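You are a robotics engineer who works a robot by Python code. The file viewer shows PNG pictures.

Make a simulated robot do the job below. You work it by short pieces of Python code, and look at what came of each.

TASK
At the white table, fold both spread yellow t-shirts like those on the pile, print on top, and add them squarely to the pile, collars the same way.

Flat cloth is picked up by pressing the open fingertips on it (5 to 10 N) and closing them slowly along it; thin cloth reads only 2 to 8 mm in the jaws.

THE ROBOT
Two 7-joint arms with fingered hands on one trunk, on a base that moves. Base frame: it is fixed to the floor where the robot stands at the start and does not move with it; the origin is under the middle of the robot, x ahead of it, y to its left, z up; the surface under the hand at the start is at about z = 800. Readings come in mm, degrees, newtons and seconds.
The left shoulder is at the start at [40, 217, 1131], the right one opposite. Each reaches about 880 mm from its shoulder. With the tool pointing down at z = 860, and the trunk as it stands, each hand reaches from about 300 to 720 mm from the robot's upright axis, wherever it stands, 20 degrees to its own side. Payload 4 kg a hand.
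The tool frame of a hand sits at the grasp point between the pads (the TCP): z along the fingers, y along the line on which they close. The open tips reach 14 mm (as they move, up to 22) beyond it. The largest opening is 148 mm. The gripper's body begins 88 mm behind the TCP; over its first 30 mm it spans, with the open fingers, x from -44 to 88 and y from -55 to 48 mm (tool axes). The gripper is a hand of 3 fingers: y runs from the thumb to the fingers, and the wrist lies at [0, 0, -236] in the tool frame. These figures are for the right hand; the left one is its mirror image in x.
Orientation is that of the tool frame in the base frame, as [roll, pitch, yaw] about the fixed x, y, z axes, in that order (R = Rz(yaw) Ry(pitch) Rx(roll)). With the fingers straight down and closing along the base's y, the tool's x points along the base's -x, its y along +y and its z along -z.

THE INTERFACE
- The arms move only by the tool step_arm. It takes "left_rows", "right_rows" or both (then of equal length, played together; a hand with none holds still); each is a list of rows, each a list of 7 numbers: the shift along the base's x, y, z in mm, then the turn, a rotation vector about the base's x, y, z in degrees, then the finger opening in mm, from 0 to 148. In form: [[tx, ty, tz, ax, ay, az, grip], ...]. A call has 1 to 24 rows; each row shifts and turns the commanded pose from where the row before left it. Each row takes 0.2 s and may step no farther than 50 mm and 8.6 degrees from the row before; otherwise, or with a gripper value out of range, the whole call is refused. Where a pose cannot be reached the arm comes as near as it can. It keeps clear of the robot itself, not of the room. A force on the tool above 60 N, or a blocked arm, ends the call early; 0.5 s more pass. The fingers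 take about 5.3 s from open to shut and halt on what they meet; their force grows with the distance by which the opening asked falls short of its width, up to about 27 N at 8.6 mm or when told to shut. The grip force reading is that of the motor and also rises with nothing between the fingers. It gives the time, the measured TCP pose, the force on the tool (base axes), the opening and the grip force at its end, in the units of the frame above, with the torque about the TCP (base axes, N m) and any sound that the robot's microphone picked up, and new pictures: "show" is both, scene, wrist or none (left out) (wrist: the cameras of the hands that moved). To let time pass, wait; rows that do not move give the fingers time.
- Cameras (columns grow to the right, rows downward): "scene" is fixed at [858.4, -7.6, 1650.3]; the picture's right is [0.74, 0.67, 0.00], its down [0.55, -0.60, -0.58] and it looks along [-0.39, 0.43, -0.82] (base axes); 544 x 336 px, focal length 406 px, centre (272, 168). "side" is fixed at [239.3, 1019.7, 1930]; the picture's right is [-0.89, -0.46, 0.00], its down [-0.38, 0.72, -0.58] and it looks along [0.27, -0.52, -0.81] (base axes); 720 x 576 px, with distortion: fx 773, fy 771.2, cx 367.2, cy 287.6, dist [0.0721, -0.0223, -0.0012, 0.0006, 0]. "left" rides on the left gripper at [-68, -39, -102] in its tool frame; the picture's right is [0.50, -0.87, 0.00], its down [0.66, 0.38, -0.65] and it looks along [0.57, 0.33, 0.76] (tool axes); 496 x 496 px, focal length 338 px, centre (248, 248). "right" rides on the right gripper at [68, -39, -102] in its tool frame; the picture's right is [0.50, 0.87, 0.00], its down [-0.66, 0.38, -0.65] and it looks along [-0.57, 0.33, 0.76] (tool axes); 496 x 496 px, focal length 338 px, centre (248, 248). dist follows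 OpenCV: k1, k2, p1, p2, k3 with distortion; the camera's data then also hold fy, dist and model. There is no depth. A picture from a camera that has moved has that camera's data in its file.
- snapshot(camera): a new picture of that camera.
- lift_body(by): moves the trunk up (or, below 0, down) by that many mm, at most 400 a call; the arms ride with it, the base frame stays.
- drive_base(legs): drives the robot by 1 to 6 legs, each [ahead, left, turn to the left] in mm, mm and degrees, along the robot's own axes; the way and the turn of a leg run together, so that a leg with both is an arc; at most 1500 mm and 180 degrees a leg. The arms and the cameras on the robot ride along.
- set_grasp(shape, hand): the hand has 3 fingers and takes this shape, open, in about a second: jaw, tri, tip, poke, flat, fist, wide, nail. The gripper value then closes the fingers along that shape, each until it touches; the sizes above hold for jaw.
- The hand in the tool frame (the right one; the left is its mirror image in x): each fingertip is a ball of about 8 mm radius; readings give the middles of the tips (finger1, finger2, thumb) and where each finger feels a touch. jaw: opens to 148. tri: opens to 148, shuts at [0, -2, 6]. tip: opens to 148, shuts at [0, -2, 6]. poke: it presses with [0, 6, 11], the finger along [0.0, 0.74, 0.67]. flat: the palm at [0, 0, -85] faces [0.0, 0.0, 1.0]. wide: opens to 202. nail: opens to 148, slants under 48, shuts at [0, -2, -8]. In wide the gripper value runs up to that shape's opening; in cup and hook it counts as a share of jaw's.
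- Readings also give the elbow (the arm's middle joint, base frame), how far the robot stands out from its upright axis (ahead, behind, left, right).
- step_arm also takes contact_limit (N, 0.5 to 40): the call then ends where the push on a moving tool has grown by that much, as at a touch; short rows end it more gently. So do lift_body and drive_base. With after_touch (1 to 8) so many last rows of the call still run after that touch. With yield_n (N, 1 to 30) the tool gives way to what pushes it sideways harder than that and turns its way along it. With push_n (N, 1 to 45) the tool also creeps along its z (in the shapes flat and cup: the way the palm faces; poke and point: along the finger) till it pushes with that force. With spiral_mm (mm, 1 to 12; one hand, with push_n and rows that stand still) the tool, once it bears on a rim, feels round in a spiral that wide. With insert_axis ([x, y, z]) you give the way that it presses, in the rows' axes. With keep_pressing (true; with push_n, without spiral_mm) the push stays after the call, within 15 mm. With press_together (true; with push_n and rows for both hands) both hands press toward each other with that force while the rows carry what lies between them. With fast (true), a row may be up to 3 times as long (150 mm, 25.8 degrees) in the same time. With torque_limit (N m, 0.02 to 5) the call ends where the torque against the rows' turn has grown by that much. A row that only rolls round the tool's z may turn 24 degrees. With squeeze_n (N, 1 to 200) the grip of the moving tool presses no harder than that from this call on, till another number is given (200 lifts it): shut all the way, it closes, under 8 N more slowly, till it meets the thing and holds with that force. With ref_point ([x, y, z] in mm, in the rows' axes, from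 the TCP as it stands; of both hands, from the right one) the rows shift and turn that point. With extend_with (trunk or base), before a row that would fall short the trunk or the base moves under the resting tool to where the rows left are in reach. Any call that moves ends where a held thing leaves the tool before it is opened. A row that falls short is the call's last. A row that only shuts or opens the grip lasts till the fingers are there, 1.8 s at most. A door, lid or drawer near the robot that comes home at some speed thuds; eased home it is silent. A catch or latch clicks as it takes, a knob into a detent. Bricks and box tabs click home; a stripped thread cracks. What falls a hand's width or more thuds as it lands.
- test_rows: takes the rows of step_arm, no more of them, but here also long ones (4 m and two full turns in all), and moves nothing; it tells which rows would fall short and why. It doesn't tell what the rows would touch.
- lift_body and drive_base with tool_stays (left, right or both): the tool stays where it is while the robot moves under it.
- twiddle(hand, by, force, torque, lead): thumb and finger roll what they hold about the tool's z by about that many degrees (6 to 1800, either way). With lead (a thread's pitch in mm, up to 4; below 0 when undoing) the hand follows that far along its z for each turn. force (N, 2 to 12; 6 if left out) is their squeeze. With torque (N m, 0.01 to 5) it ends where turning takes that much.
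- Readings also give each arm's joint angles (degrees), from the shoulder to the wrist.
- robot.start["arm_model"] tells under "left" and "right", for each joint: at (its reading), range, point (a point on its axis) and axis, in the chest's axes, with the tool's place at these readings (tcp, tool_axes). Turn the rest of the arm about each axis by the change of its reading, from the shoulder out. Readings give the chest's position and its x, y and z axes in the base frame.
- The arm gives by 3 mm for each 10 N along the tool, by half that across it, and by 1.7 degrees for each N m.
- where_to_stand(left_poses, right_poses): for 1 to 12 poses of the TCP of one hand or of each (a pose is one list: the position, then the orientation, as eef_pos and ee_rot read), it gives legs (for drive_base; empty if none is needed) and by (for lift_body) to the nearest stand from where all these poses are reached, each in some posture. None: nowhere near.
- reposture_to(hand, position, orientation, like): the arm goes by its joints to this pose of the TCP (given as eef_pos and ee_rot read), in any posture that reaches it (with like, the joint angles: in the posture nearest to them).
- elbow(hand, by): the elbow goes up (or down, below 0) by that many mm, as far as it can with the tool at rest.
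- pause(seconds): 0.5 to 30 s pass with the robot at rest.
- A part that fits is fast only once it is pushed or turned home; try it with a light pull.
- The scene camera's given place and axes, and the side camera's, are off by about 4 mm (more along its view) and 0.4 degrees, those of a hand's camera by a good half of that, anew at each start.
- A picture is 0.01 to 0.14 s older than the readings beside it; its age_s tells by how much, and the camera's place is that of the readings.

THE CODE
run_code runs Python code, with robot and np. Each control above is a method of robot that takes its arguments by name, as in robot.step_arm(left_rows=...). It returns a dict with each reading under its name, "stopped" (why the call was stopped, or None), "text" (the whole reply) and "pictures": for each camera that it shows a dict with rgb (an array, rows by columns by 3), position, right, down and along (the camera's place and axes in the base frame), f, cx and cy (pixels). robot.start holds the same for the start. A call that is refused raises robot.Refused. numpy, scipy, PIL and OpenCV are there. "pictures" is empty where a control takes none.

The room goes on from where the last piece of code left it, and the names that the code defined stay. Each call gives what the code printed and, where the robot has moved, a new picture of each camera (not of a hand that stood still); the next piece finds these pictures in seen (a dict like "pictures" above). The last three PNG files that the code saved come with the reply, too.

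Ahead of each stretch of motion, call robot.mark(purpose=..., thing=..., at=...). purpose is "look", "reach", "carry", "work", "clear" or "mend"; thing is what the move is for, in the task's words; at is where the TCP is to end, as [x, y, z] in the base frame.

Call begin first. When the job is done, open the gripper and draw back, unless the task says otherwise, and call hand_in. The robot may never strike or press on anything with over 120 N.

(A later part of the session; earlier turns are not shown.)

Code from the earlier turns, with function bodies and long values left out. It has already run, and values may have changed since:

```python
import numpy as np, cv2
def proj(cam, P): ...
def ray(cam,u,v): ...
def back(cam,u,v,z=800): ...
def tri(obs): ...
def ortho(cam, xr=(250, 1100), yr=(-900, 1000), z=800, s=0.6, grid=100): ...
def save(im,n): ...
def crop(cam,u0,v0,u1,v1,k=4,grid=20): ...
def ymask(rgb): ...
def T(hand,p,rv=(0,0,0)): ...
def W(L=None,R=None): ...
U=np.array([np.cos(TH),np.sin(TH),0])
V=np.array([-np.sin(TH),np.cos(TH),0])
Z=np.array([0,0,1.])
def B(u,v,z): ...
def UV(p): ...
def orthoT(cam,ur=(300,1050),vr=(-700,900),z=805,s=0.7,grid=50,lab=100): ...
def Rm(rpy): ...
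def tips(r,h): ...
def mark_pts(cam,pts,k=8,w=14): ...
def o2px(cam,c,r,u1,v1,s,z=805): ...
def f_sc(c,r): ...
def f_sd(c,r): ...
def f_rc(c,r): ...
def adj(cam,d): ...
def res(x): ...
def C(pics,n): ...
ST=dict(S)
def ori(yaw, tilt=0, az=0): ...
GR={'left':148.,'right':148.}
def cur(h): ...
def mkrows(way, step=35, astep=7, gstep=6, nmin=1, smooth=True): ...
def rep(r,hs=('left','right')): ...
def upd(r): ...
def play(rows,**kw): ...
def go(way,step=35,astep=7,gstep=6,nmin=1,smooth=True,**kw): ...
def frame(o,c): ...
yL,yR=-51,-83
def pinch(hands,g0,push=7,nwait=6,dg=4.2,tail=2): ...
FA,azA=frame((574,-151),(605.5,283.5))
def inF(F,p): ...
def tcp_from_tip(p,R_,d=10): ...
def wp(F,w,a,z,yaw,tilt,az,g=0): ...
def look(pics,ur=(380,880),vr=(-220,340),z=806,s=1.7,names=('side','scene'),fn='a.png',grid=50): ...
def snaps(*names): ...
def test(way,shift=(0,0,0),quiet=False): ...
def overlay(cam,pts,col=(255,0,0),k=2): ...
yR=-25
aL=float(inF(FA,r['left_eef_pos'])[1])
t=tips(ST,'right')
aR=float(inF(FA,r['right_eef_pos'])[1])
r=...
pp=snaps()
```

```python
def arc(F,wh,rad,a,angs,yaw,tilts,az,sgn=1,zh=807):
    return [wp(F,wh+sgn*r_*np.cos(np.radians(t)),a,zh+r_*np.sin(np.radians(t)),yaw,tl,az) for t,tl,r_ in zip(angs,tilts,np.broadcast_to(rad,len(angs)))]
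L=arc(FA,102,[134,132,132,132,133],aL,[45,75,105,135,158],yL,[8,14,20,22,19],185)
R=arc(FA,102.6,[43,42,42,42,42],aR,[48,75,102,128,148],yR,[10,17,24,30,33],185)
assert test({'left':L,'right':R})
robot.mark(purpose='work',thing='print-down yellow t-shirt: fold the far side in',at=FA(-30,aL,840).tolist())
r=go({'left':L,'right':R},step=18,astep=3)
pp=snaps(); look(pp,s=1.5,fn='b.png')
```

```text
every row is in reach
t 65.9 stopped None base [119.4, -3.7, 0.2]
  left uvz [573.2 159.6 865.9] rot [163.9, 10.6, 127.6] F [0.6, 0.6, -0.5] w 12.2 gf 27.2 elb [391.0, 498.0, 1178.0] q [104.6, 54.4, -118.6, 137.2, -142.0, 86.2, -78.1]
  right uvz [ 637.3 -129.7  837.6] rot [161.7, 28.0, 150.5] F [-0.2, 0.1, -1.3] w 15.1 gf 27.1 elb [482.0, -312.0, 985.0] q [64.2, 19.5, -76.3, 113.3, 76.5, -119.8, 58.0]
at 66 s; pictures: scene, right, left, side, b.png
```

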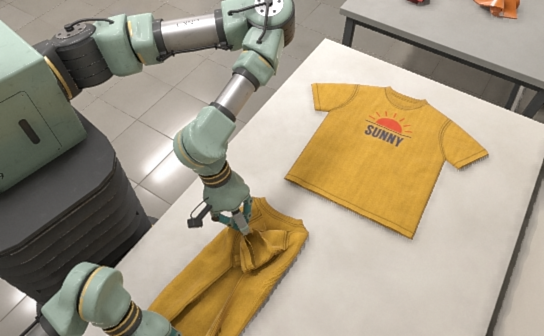

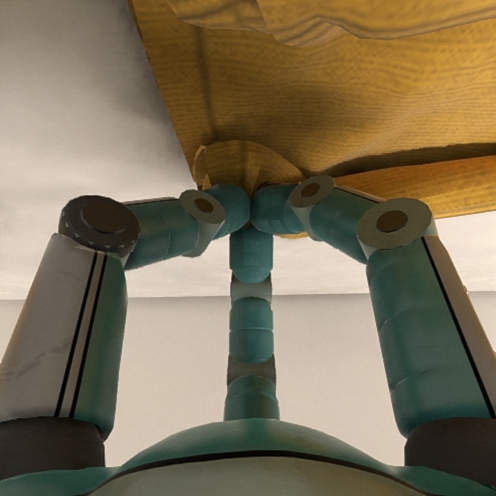

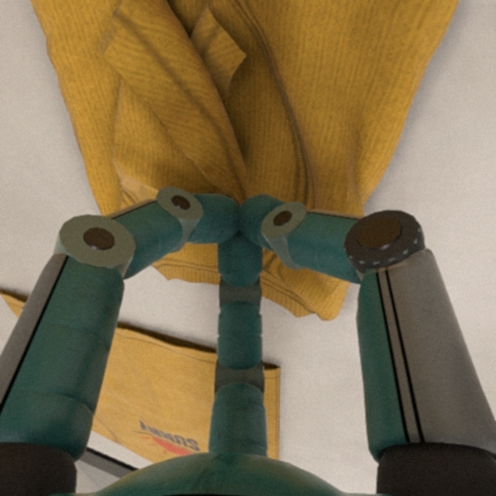

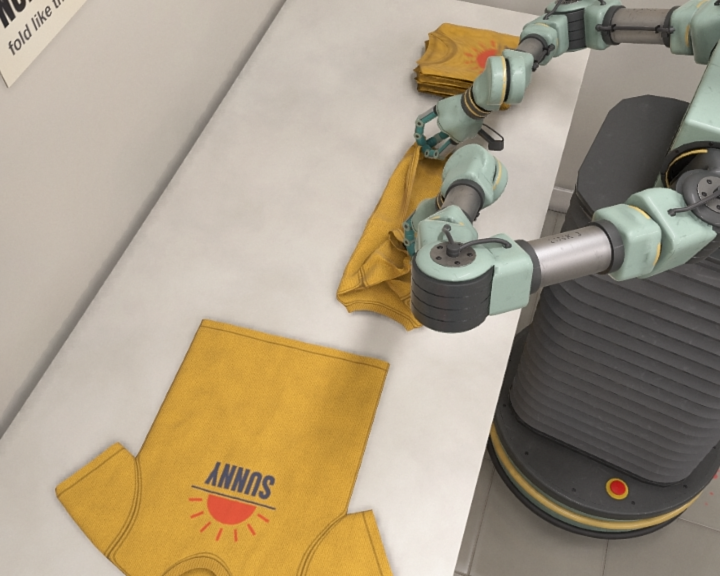

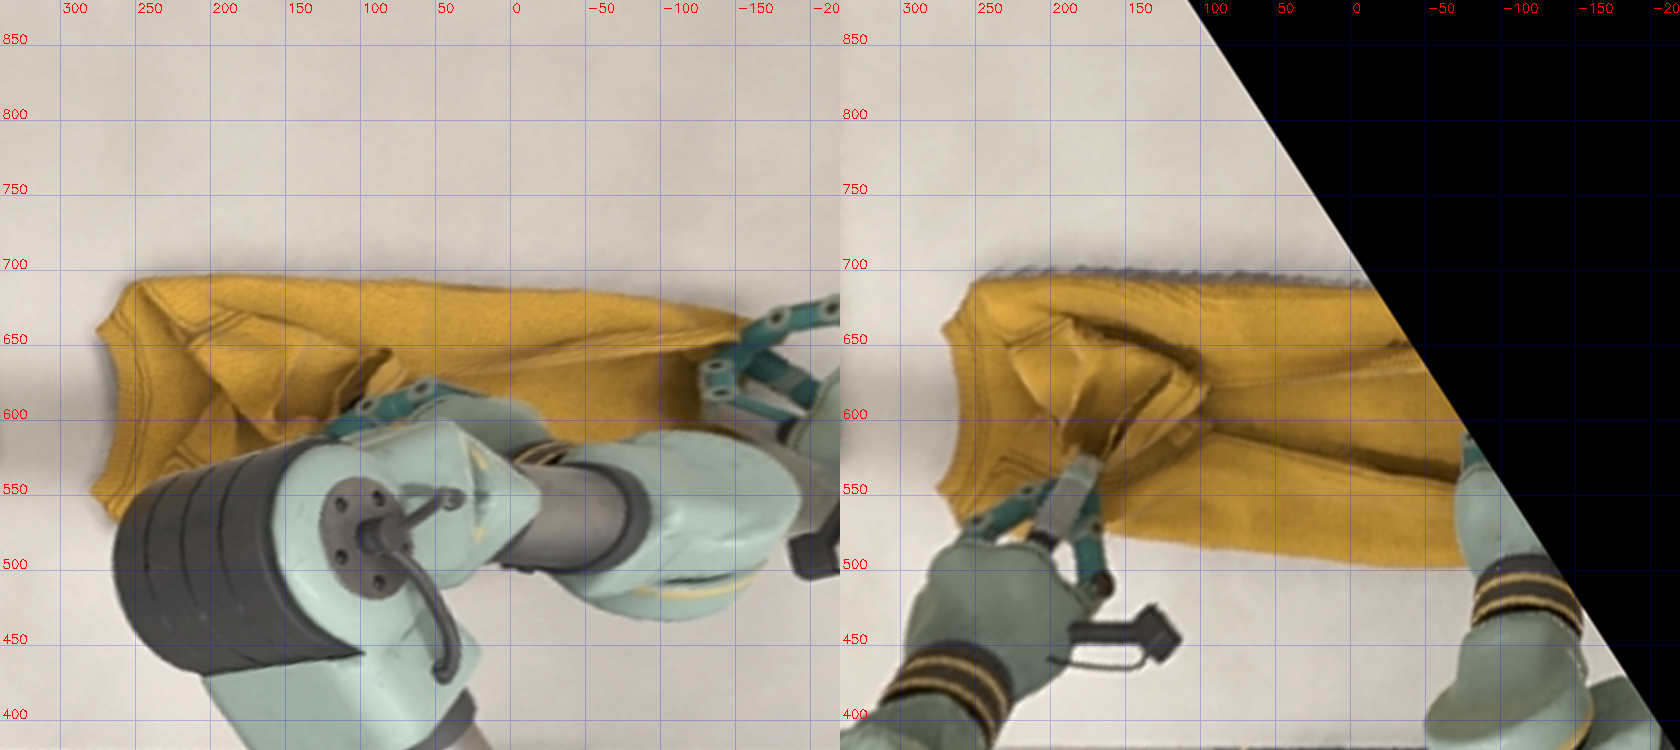

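```python
L3=[wp(FA,-27,aL,842,yL,17,185),wp(FA,-30,aL,830,yL,15,185)]
R3=[wp(FA,66,aR,824,yR,33,185),wp(FA,65,aR-2,819,yR,33,185)]
L4=[wp(FA,-33,aL,831,yL,14,185,18),wp(FA,-50,aL,838,yL,8,185,24),wp(FA,-55,aL-15,875,yL,3,185,26)]
R4=[wp(FA,62,aR-2,820,yR,32,185,18),wp(FA,42,aR-2,824,yR,26,185,24),wp(FA,5,aR-4,862,yR,12,185,26)]
assert test({'left':L3+L4,'right':R3+R4})
r=go({'left':L3,'right':R3},step=8,astep=3)
robot.mark(purpose='clear',thing='print-down yellow t-shirt: let go of the far flap',at=L4[-1][0].tolist())
r=go({'left':L4,'right':R4},step=14,astep=4,gstep=4.5)
pp=snaps(); look(pp,s=1.5,fn='b.png')
```

```text
every row is in reach
t 67.7 stopped None base [119.4, -3.7, 0.2]
  left uvz [563.5 160.2 839.9] rot [167.8, 8.4, 127.8] F [0.9, 0.1, -0.6] w 12.2 gf 27.0 elb [395.0, 496.0, 1164.0] q [101.2, 54.1, -119.0, 134.9, -139.7, 83.8, -79.5]
  right uvz [ 635.1 -130.9  827.5] rot [162.1, 28.3, 150.3] F [-0.7, -0.1, -0.4] w 15.1 gf 26.8 elb [479.0, -312.0, 979.0] q [63.1, 19.5, -77.0, 113.1, 75.0, -119.5, 58.1]
t 70.2 stopped None base [119.4, -3.7, 0.2]
  left uvz [540.  146.9 885.3] rot [177.2, 1.7, 129.1] F [1.0, 0.3, -0.8] w 25.5 gf 0.1 elb [403.0, 483.0, 1198.0] q [107.9, 51.0, -115.3, 130.9, -118.2, 88.1, -88.4]
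  right uvz [ 578.7 -128.6  872.2] rot [173.9, 10.2, 154.3] F [-0.3, -0.4, -1.4] w 26.2 gf 0.1 elb [505.0, -313.0, 1054.0] q [76.0, 19.7, -77.5, 111.3, 111.7, -124.6, 65.5]
at 70 s; pictures: scene, right, left, side, b.png
```

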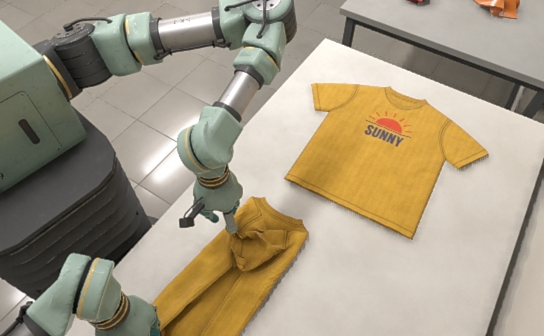

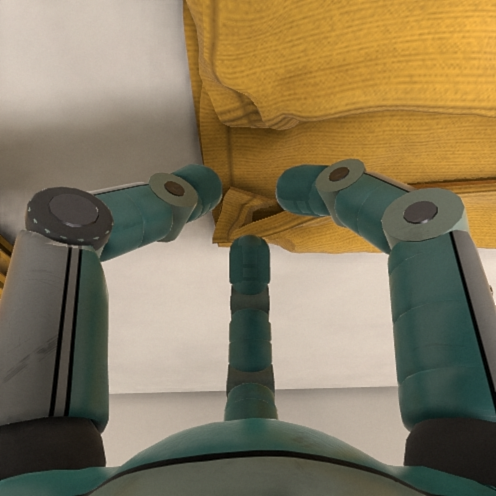

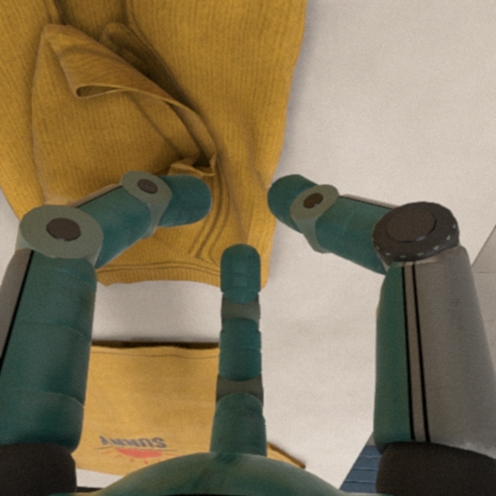

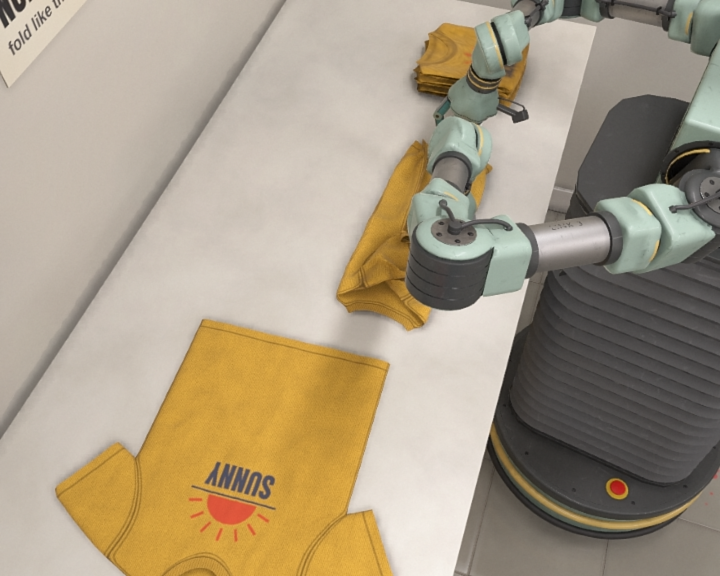

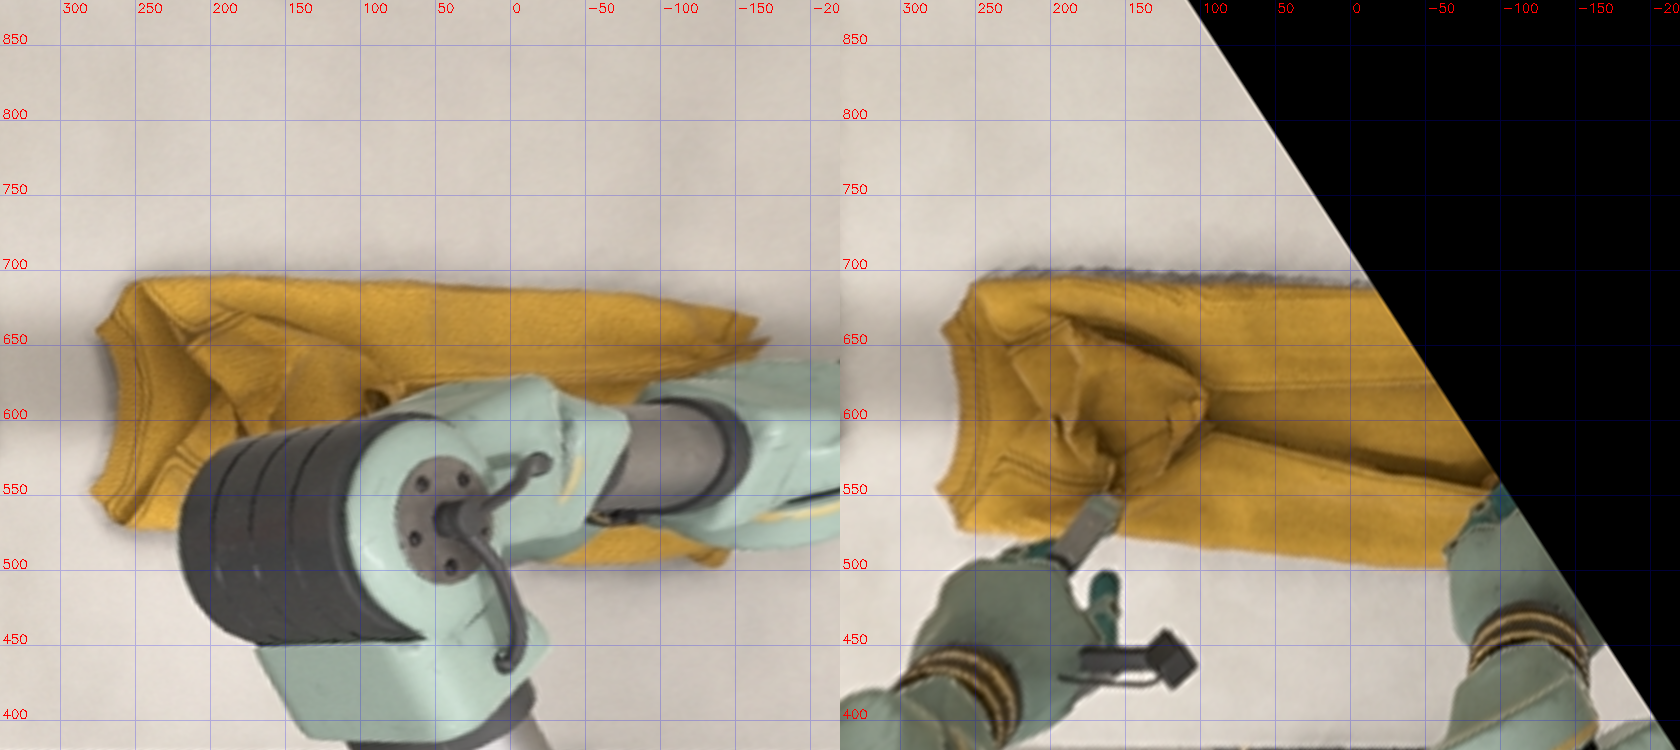

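```python
FS,azS=frame((585,-151),(609,277)); print(azS)
yL,yR=-68,-38
hL,hR=B(652,-142,0),B(520,-126,0)
wL,a0L,_=inF(FS,hL); wR,a0R,_=inF(FS,hR); print(wL,a0L,wR,a0R)
def halfpath(F,w,a0,a1,yaw,lean_end,az,peak=175,zend=838):
    fr=[0.04,0.2,0.42,0.62,0.8,0.93,1.0]; hz=[828,807+.52*peak,807+.96*peak,807+peak,807+.8*peak,807+.42*peak,zend]
    ln=[0,0,0,.2,.55,.85,1]
    return [wp(F,w,a0+f*(a1-a0),z,yaw,lean_end*l,az) for f,z,l in zip(fr,hz,ln)]
for leanR in (0,-10,-18):
    full={'left':[(hL+860*Z,ori(yL),28),(hL+814*Z,ori(yL),28)]+halfpath(FS,wL,a0L,432,yL,15,azS+90),
          'right':[(hR+860*Z,ori(yR),28),(hR+814*Z,ori(yR),28)]+halfpath(FS,wR,a0R,432,yR,leanR,azS+90)}
    print(leanR); test(full)
```

```text
5.9905136822080225
66.39102973224426 12.737000082153529 -66.29771837633142 21.321644826163762
0
right hand would fall short: row 7, 8, 9 (row 7: joint 2 at its end (1 is at the shoulder); short by 57.0 mm and 0.0 degrees; no clear posture reaches the last pose from here; it does with the base 0.0 mm ahead and 300.0 to the left; with extend_with the robot looks for a place from which the rows are in reach)
-10
right hand would fall short: row 7, 8, 9 (row 7: joint 2 at its end (1 is at the shoulder); short by 37.0 mm and 1.0 degrees; no clear posture reaches the last pose from here; it does with the base 141.0 mm ahead and 141.0 to the left; with extend_with the robot looks for a place from which the rows are in reach)
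-18
right hand would fall short: row 7, 8, 9 (row 7: joint 2 at its end (1 is at the shoulder); short by 14.0 mm and 1.0 degrees; no clear posture reaches the last pose from here; it does with the base 141.0 mm ahead and 141.0 to the left; with extend_with the robot looks for a place from which the rows are in reach)
at 70 s; pictures: scene, side
```

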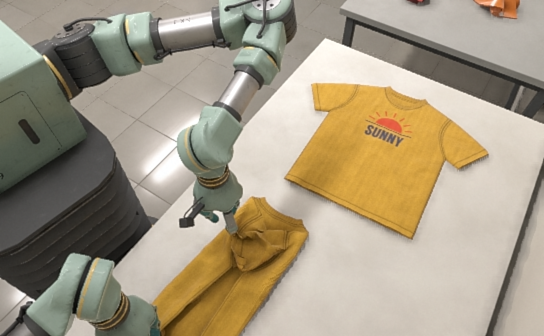

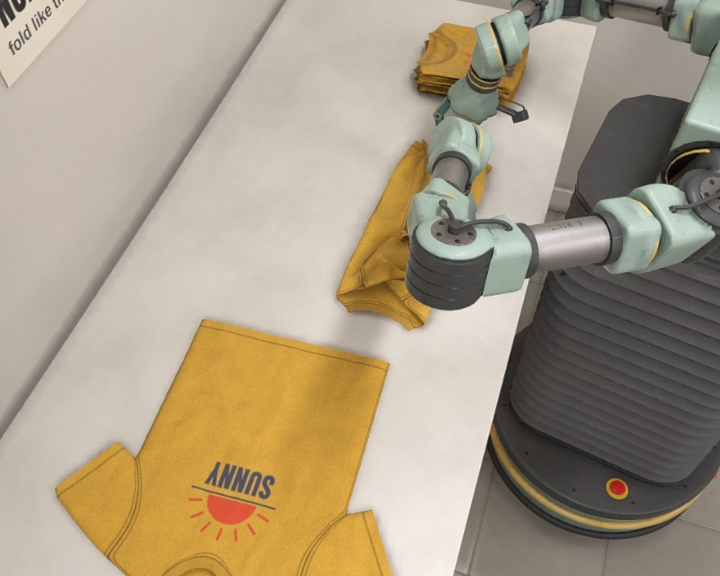

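```python
for d,bk in ((100,0),(120,0),(140,0),(180,10),(220,10)):
  for leanR in (10,0,-12):
    sh=d*V-bk*U
    end={'left':halfpath(FS,wL,a0L,432,yL,15,azS+90)[2:],'right':halfpath(FS,wR,a0R,432,yR,leanR,azS+90)[2:]}
    st={'left':[(hL+860*Z,ori(yL),28),(hL+814*Z,ori(yL),28)],'right':[(hR+860*Z,ori(yR),28),(hR+814*Z,ori(yR),28)]}
    print(d,leanR,'start',test(st,sh,True),'end',test(end,sh,True))
```

```text
100 10 start True end False
100 0 start True end False
100 -12 start True end True
120 10 start False end False
120 0 start False end False
120 -12 start False end True
140 10 start False end False
140 0 start False end True
140 -12 start False end True
180 10 start False end True
180 0 start False end True
180 -12 start False end True
220 10 start False end True
220 0 start False end True
220 -12 start False end True
at 70 s; pictures: scene, side
```

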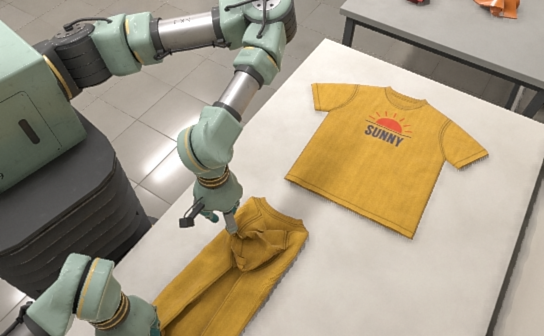

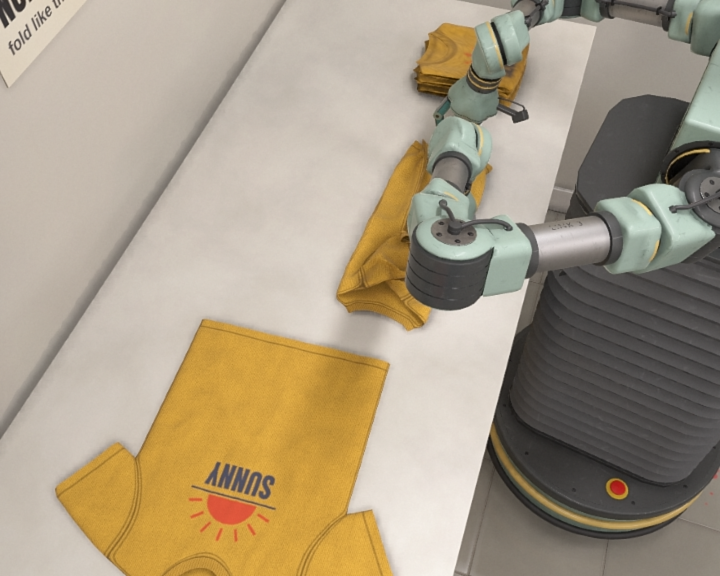

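```python
way={'left':[(B(625,20,890),ori(-58),28),(hL+858*Z,ori(yL),28)],'right':[(B(540,-127,872),ori(-33,4,185),28),(hR+858*Z,ori(yR),28)]}
assert test(way)
robot.mark(purpose='reach',thing='print-down yellow t-shirt: both hem corners',at=(hR+815*Z).tolist())
r=go(way,step=32,astep=6)
pp=snaps()
def tipview(pp,h,z=810,box=(130,110,370,350)):
    t=tips(ST,h); t[:,2]=z
    im=overlay(C(pp,h),list(t),k=3); return im[box[1]*3:box[3]*3,box[0]*3:box[2]*3]
save(np.hstack([tipview(pp,'left'),tipview(pp,'right')]),'a.png')
save(np.hstack([orthoT(C(pp,'left'),(580,740),(-220,-60),810,4,10,50),orthoT(C(pp,'right'),(450,610),(-220,-60),810,4,10,50)]),'b.png')
look(pp,s=1.5,fn='c.png')
```

```text
every row is in reach
t 73.7 stopped None base [119.4, -3.7, 0.2]
  left uvz [ 652.1 -142.3  857.7] rot [-179.9, -0.1, 112.2] F [0.3, 0.0, -0.5] w 27.0 gf 0.1 elb [525.0, 198.0, 1166.0] q [96.7, 1.7, -109.5, 70.6, -103.0, 88.3, -117.7]
  right uvz [ 519.8 -126.2  857.5] rot [179.9, 0.0, 142.0] F [-0.8, -0.1, -0.3] w 27.4 gf 0.1 elb [505.0, -318.0, 1065.0] q [78.1, 20.7, -82.4, 113.6, 121.8, -120.3, 80.5]
at 74 s; pictures: scene, right, left, side, a.png, b.png, c.png
```

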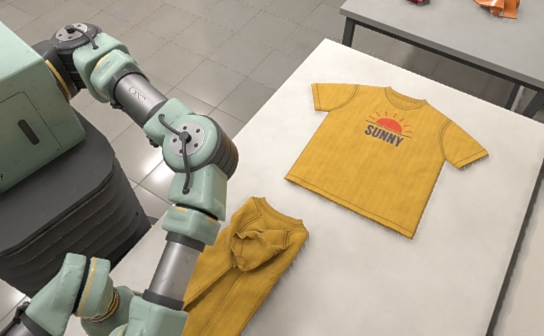

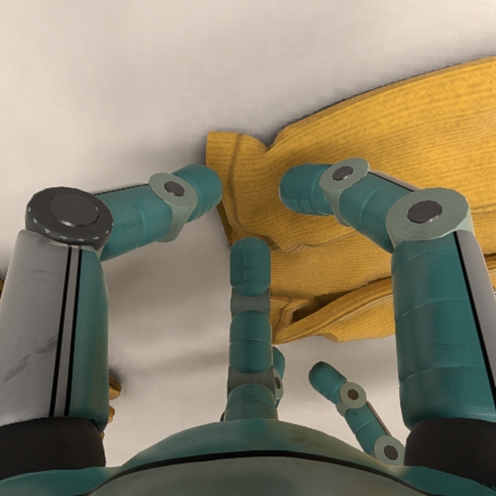

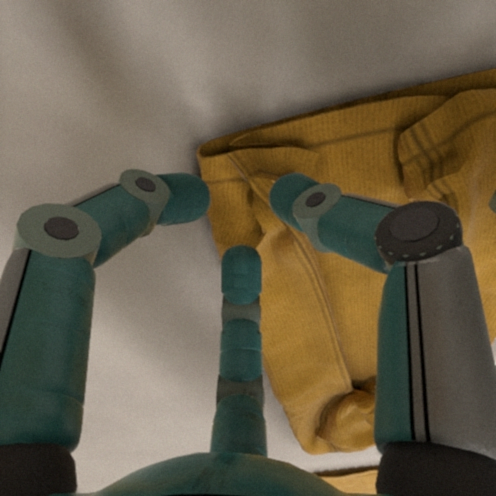

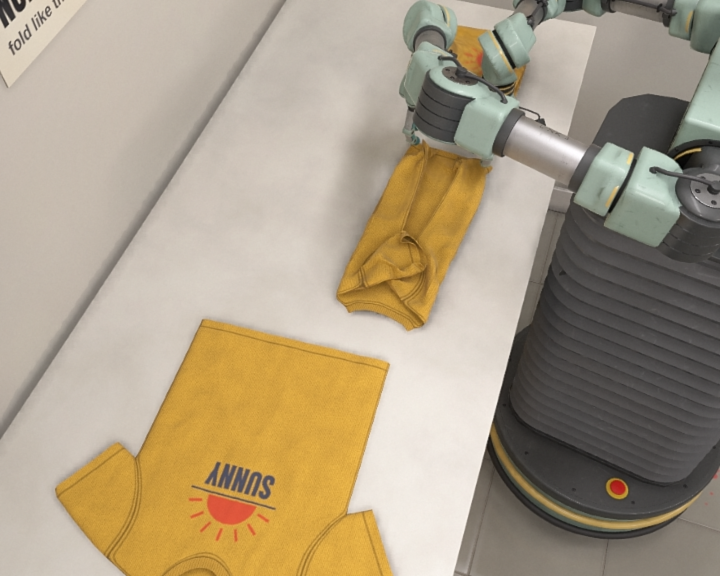

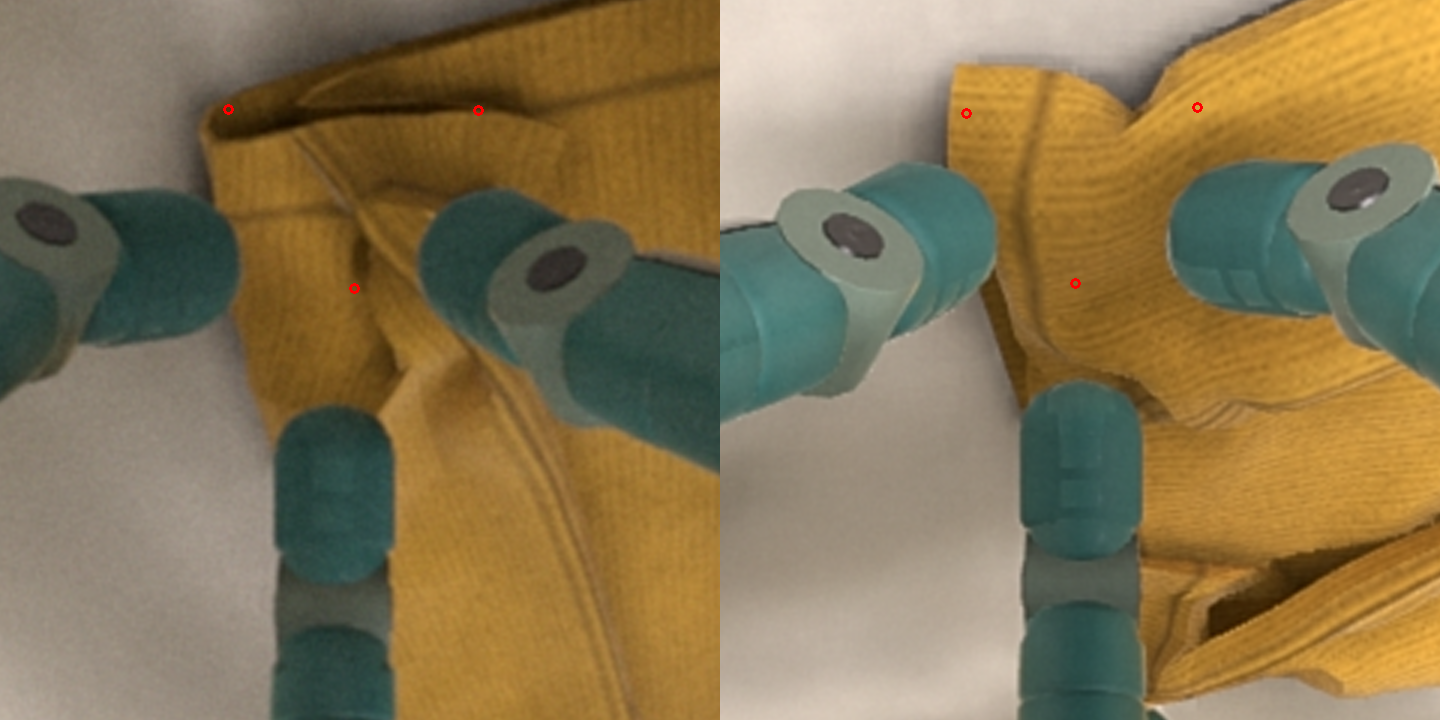

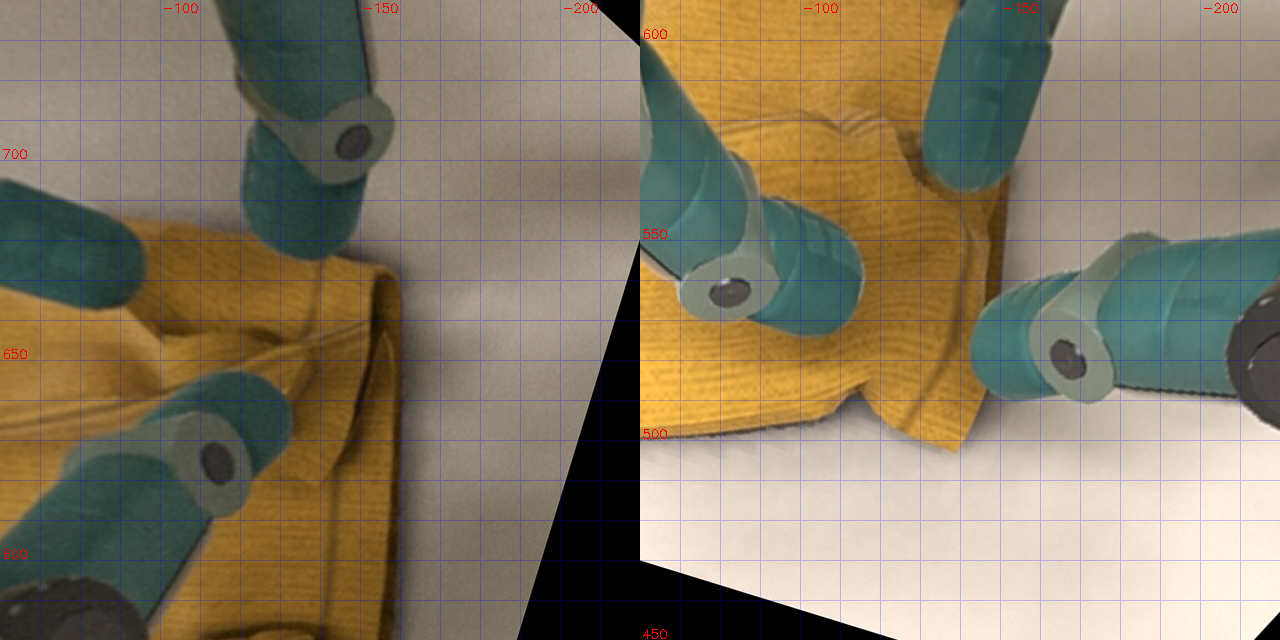

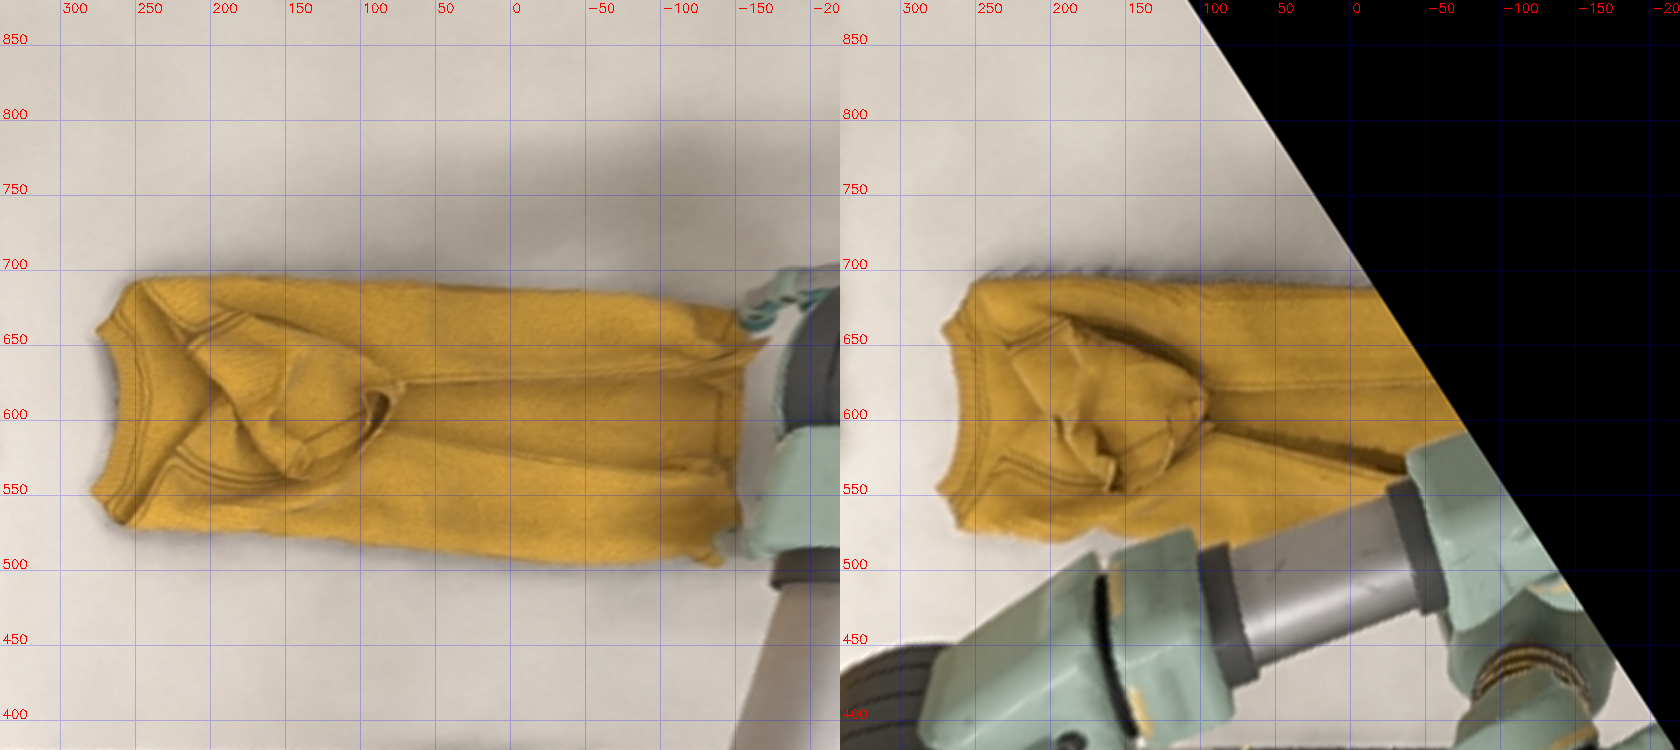

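```python
hL,hR=B(654,-139,0),B(520,-124,0)
r=go({'left':[(hL+823*Z,ori(yL),28)],'right':[(hR+823*Z,ori(yR),28)]},step=12)
r=pinch(['left','right'],28,push=8,nwait=5,dg=4.67)
wL,a0L,_=inF(FS,r['left_eef_pos']); wR,a0R,_=inF(FS,r['right_eef_pos']); print(wL,a0L,wR,a0R)
if min(r['left_width'],r['right_width'])>11.5:
    robot.mark(purpose='work',thing='print-down yellow t-shirt: fold the hem up to the collar',at=FS(wR,432,845).tolist())
    r=go({'left':[wp(FS,wL,a0L+5,820,yL,0,0),wp(FS,wL,a0L+28,858,yL,0,0)],'right':[wp(FS,wR,a0R+5,820,yR,0,0),wp(FS,wR,a0R+28,858,yR,0,0)]},step=12)
```

```text
t 74.8 stopped None base [119.4, -3.7, 0.2]
  left uvz [ 653.4 -137.8  822.8] rot [-179.9, -0.2, 111.7] F [0.5, -0.1, 0.1] w 27.0 gf 0.1 elb [526.0, 199.0, 1143.0] q [93.3, 1.7, -110.7, 69.7, -104.3, 85.5, -117.3]
  right uvz [ 520.  -123.8  823. ] rot [179.9, -0.1, 142.0] F [0.3, 0.5, 0.0] w 27.4 gf 0.0 elb [499.0, -315.0, 1033.0] q [73.0, 20.2, -82.4, 112.3, 116.5, -120.2, 79.0]
t 78.3 stopped None base [119.4, -3.7, 0.2]
  left uvz [ 652.8 -139.   815.2] rot [-179.8, 0.0, 111.6] F [-1.2, -0.7, 7.9] w 18.0 gf 27.2 elb [526.0, 197.0, 1136.0] q [92.3, 1.4, -110.9, 68.8, -104.4, 84.8, -117.5]
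  right uvz [ 519.9 -124.2  813.7] rot [179.8, 0.1, 142.0] F [0.8, -1.4, 8.1] w 15.3 gf 27.2 elb [496.0, -316.1, 1025.0] q [71.7, 20.3, -82.5, 111.7, 114.7, -119.8, 78.0]
67.0002490194746 15.82107646732744 -66.46997008112436 23.09023138657564
t 80.2 stopped None base [119.4, -3.7, 0.2]
  left uvz [ 654.8 -110.3  864.7] rot [179.8, -0.2, 112.1] F [0.4, 0.1, -0.7] w 17.9 gf 26.8 elb [524.0, 230.0, 1176.0] q [98.4, 6.6, -110.1, 76.4, -103.1, 87.7, -116.9]
  right uvz [521.5 -96.1 864.8] rot [-179.7, -0.1, 142.0] F [0.3, -0.7, -0.4] w 15.1 gf 26.8 elb [515.0, -288.0, 1077.0] q [80.7, 15.9, -84.1, 110.8, 123.0, -119.0, 82.3]
at 80 s; pictures: scene, right, left, side
```

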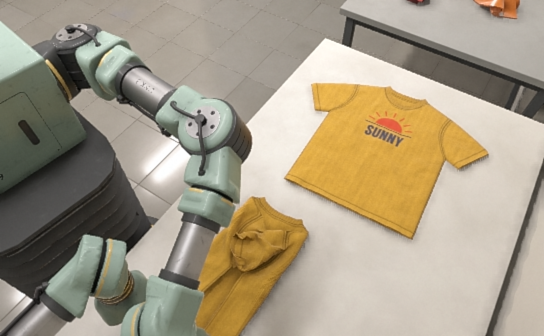

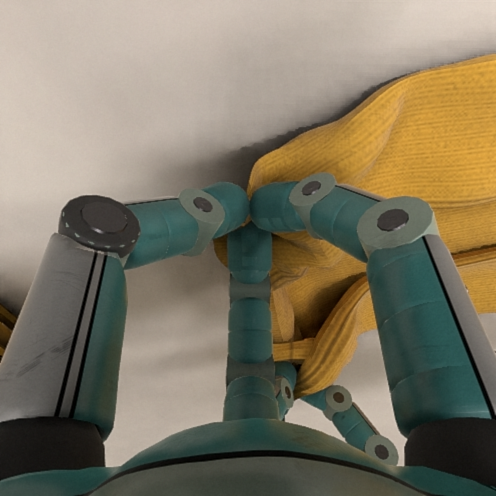

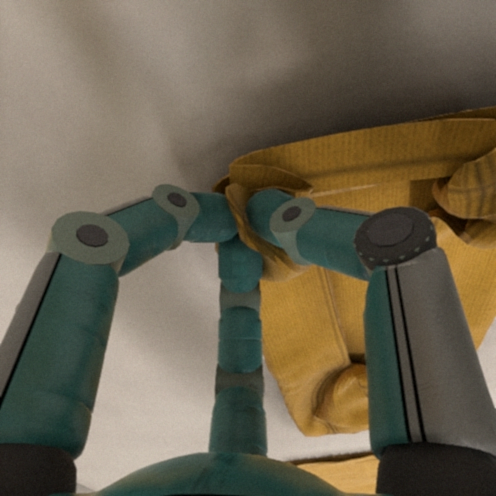

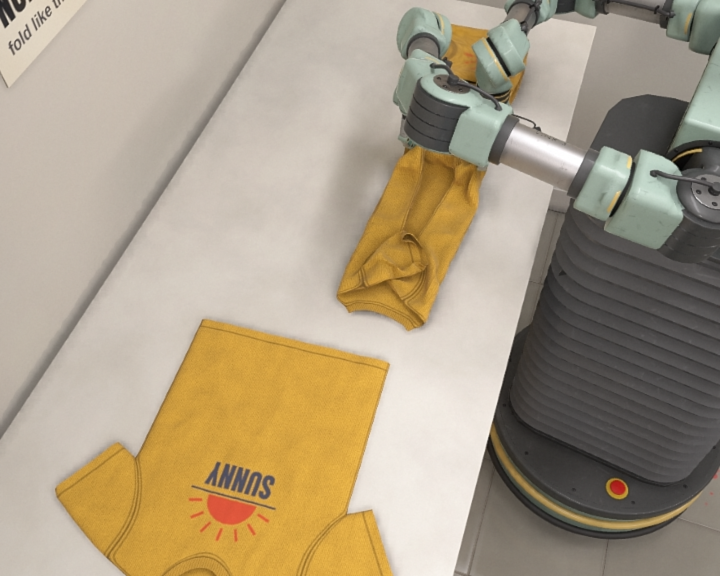

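```python
L=[wp(FS,76,85,912,yL,0,0),wp(FS,84,135,962,yL,0,0)]; R=[wp(FS,-73,90,912,yR,0,0),wp(FS,-76,138,962,yR,0,0)]
assert test({'left':L,'right':R})
r=go({'left':L,'right':R},step=20)
def drive(du,dv,turn=0,**kw):
    hd=np.radians(ST['robot x, y, heading'][2]); d=du*U+dv*V
    leg=[float(d[0]*np.cos(hd)+d[1]*np.sin(hd)),float(-d[0]*np.sin(hd)+d[1]*np.cos(hd)),float(turn)]
    r=upd(robot.drive_base(legs=[leg],**kw)); rep(r); print('base uv',UV([*r['robot x, y, heading'][:2],0]).round(0)); return r
pp=snaps()
save(np.hstack([crop(pp['side'],320,60,520,340,3,0),cv2.resize(pp['right']['rgb'],(840,840))]),'a.png')
```

```text
every row is in reach
t 82.8 stopped None base [119.4, -3.7, 0.2]
  left uvz [676.5 -19.7 971.4] rot [-179.8, 0.0, 112.2] F [-0.2, -0.3, -1.0] w 17.9 gf 26.6 elb [497.0, 307.0, 1247.0] q [110.5, 18.9, -110.1, 82.2, -97.9, 96.2, -128.8]
  right uvz [516.6  -8.1 972.4] rot [-179.7, 0.0, 142.0] F [0.8, 0.2, -1.6] w 15.1 gf 26.7 elb [523.0, -202.0, 1177.0] q [96.4, 2.3, -82.6, 101.3, 138.0, -118.9, 88.0]
at 83 s; pictures: scene, right, left, side, a.png
```

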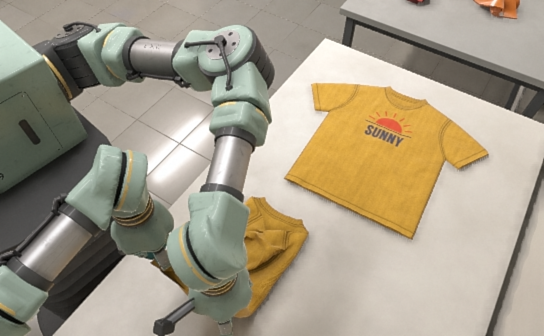

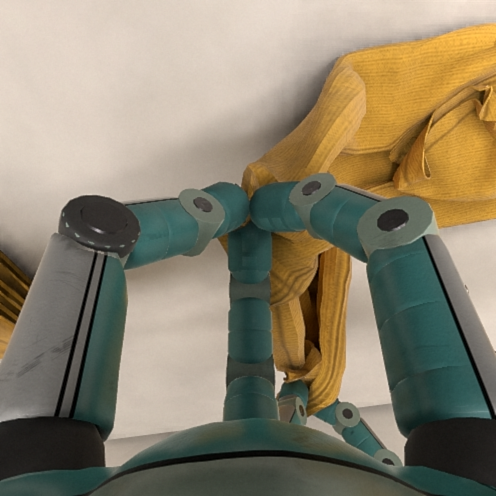

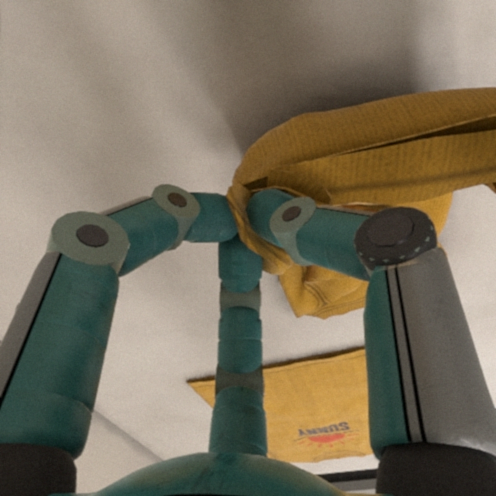

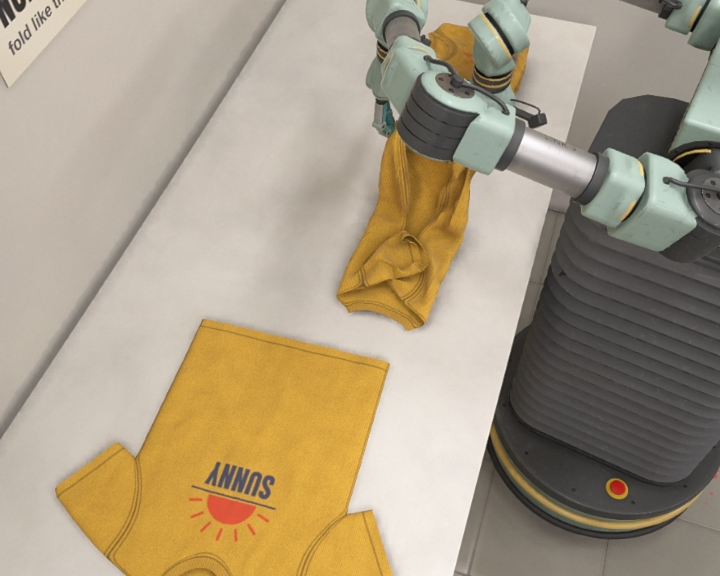

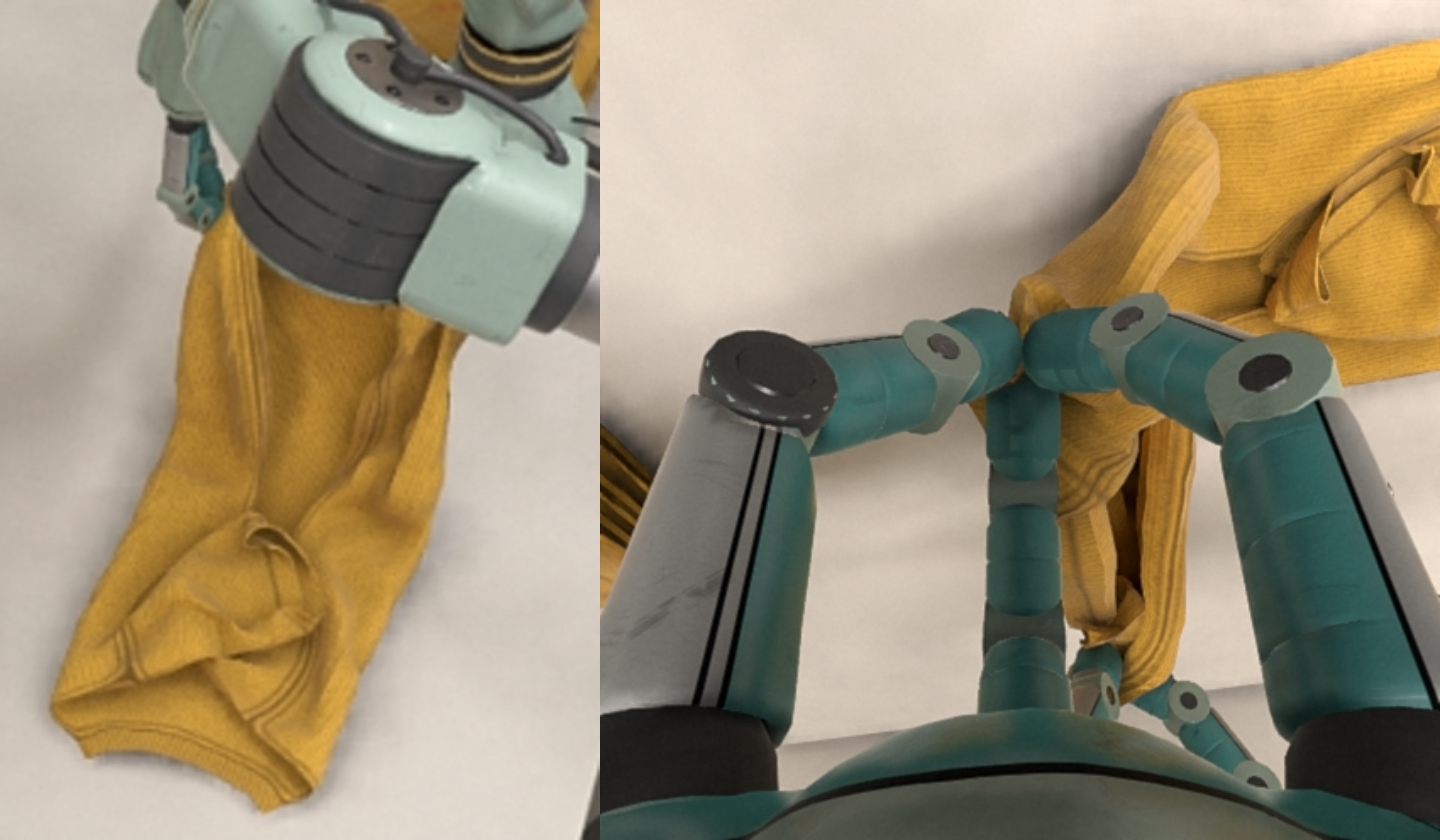

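```python
r=drive(-3,165)
print(inF(FS,ST['left_eef_pos']),inF(FS,ST['right_eef_pos']))
az=azS+90
L=[wp(FS,80,350,945,yL,5,az),wp(FS,81,395,900,yL,10,az),wp(FS,81,415,865,yL,14,az)]
R=[wp(FS,-79,355,945,yR,2,az),wp(FS,-78,398,900,yR,5,az),wp(FS,-78,416,865,yR,7,az)]
assert test({'left':L,'right':R})
r=go({'left':L,'right':R},step=18)
pp=snaps(); look(pp,(430,780),(-60,400),z=815,s=1.8,fn='c.png')
```

```text
t 84.8 stopped None base [92.6, 162.8, 0.2]
  left uvz [674.2 150.8 971.8] rot [-179.9, 0.2, 112.4] F [-0.1, -0.3, -0.7] w 17.9 gf 27.2 elb [466.0, 474.0, 1247.0] q [110.5, 18.9, -109.9, 82.5, -98.0, 96.0, -128.5]
  right uvz [514.5 162.4 972.4] rot [-179.6, 0.1, 142.3] F [0.4, 0.6, -0.3] w 15.1 gf 26.6 elb [495.0, -35.0, 1177.0] q [96.4, 2.3, -82.6, 101.3, 138.0, -118.9, 88.0]
base uv [117. 146.   0.]
[ 72.14074559 306.27068534 971.8       ] [-87.94934816 308.99316302 972.4       ]
every row is in reach
t 87.3 stopped None base [92.6, 162.7, 0.1]
  left uvz [688.6 259.3 874.9] rot [-176.2, 13.3, 112.4] F [0.2, -0.1, -0.5] w 17.9 gf 27.4 elb [422.0, 602.0, 1163.0] q [97.9, 41.3, -107.4, 90.9, -98.0, 78.7, -135.0]
  right uvz [530.9 268.1 874.7] rot [-175.0, 4.7, 142.0] F [-0.3, -0.1, -0.5] w 15.1 gf 26.9 elb [467.0, 96.0, 1116.0] q [87.2, -18.8, -90.7, 75.9, 127.2, -118.6, 83.2]
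at 87 s; pictures: scene, right, left, side, c.png
```

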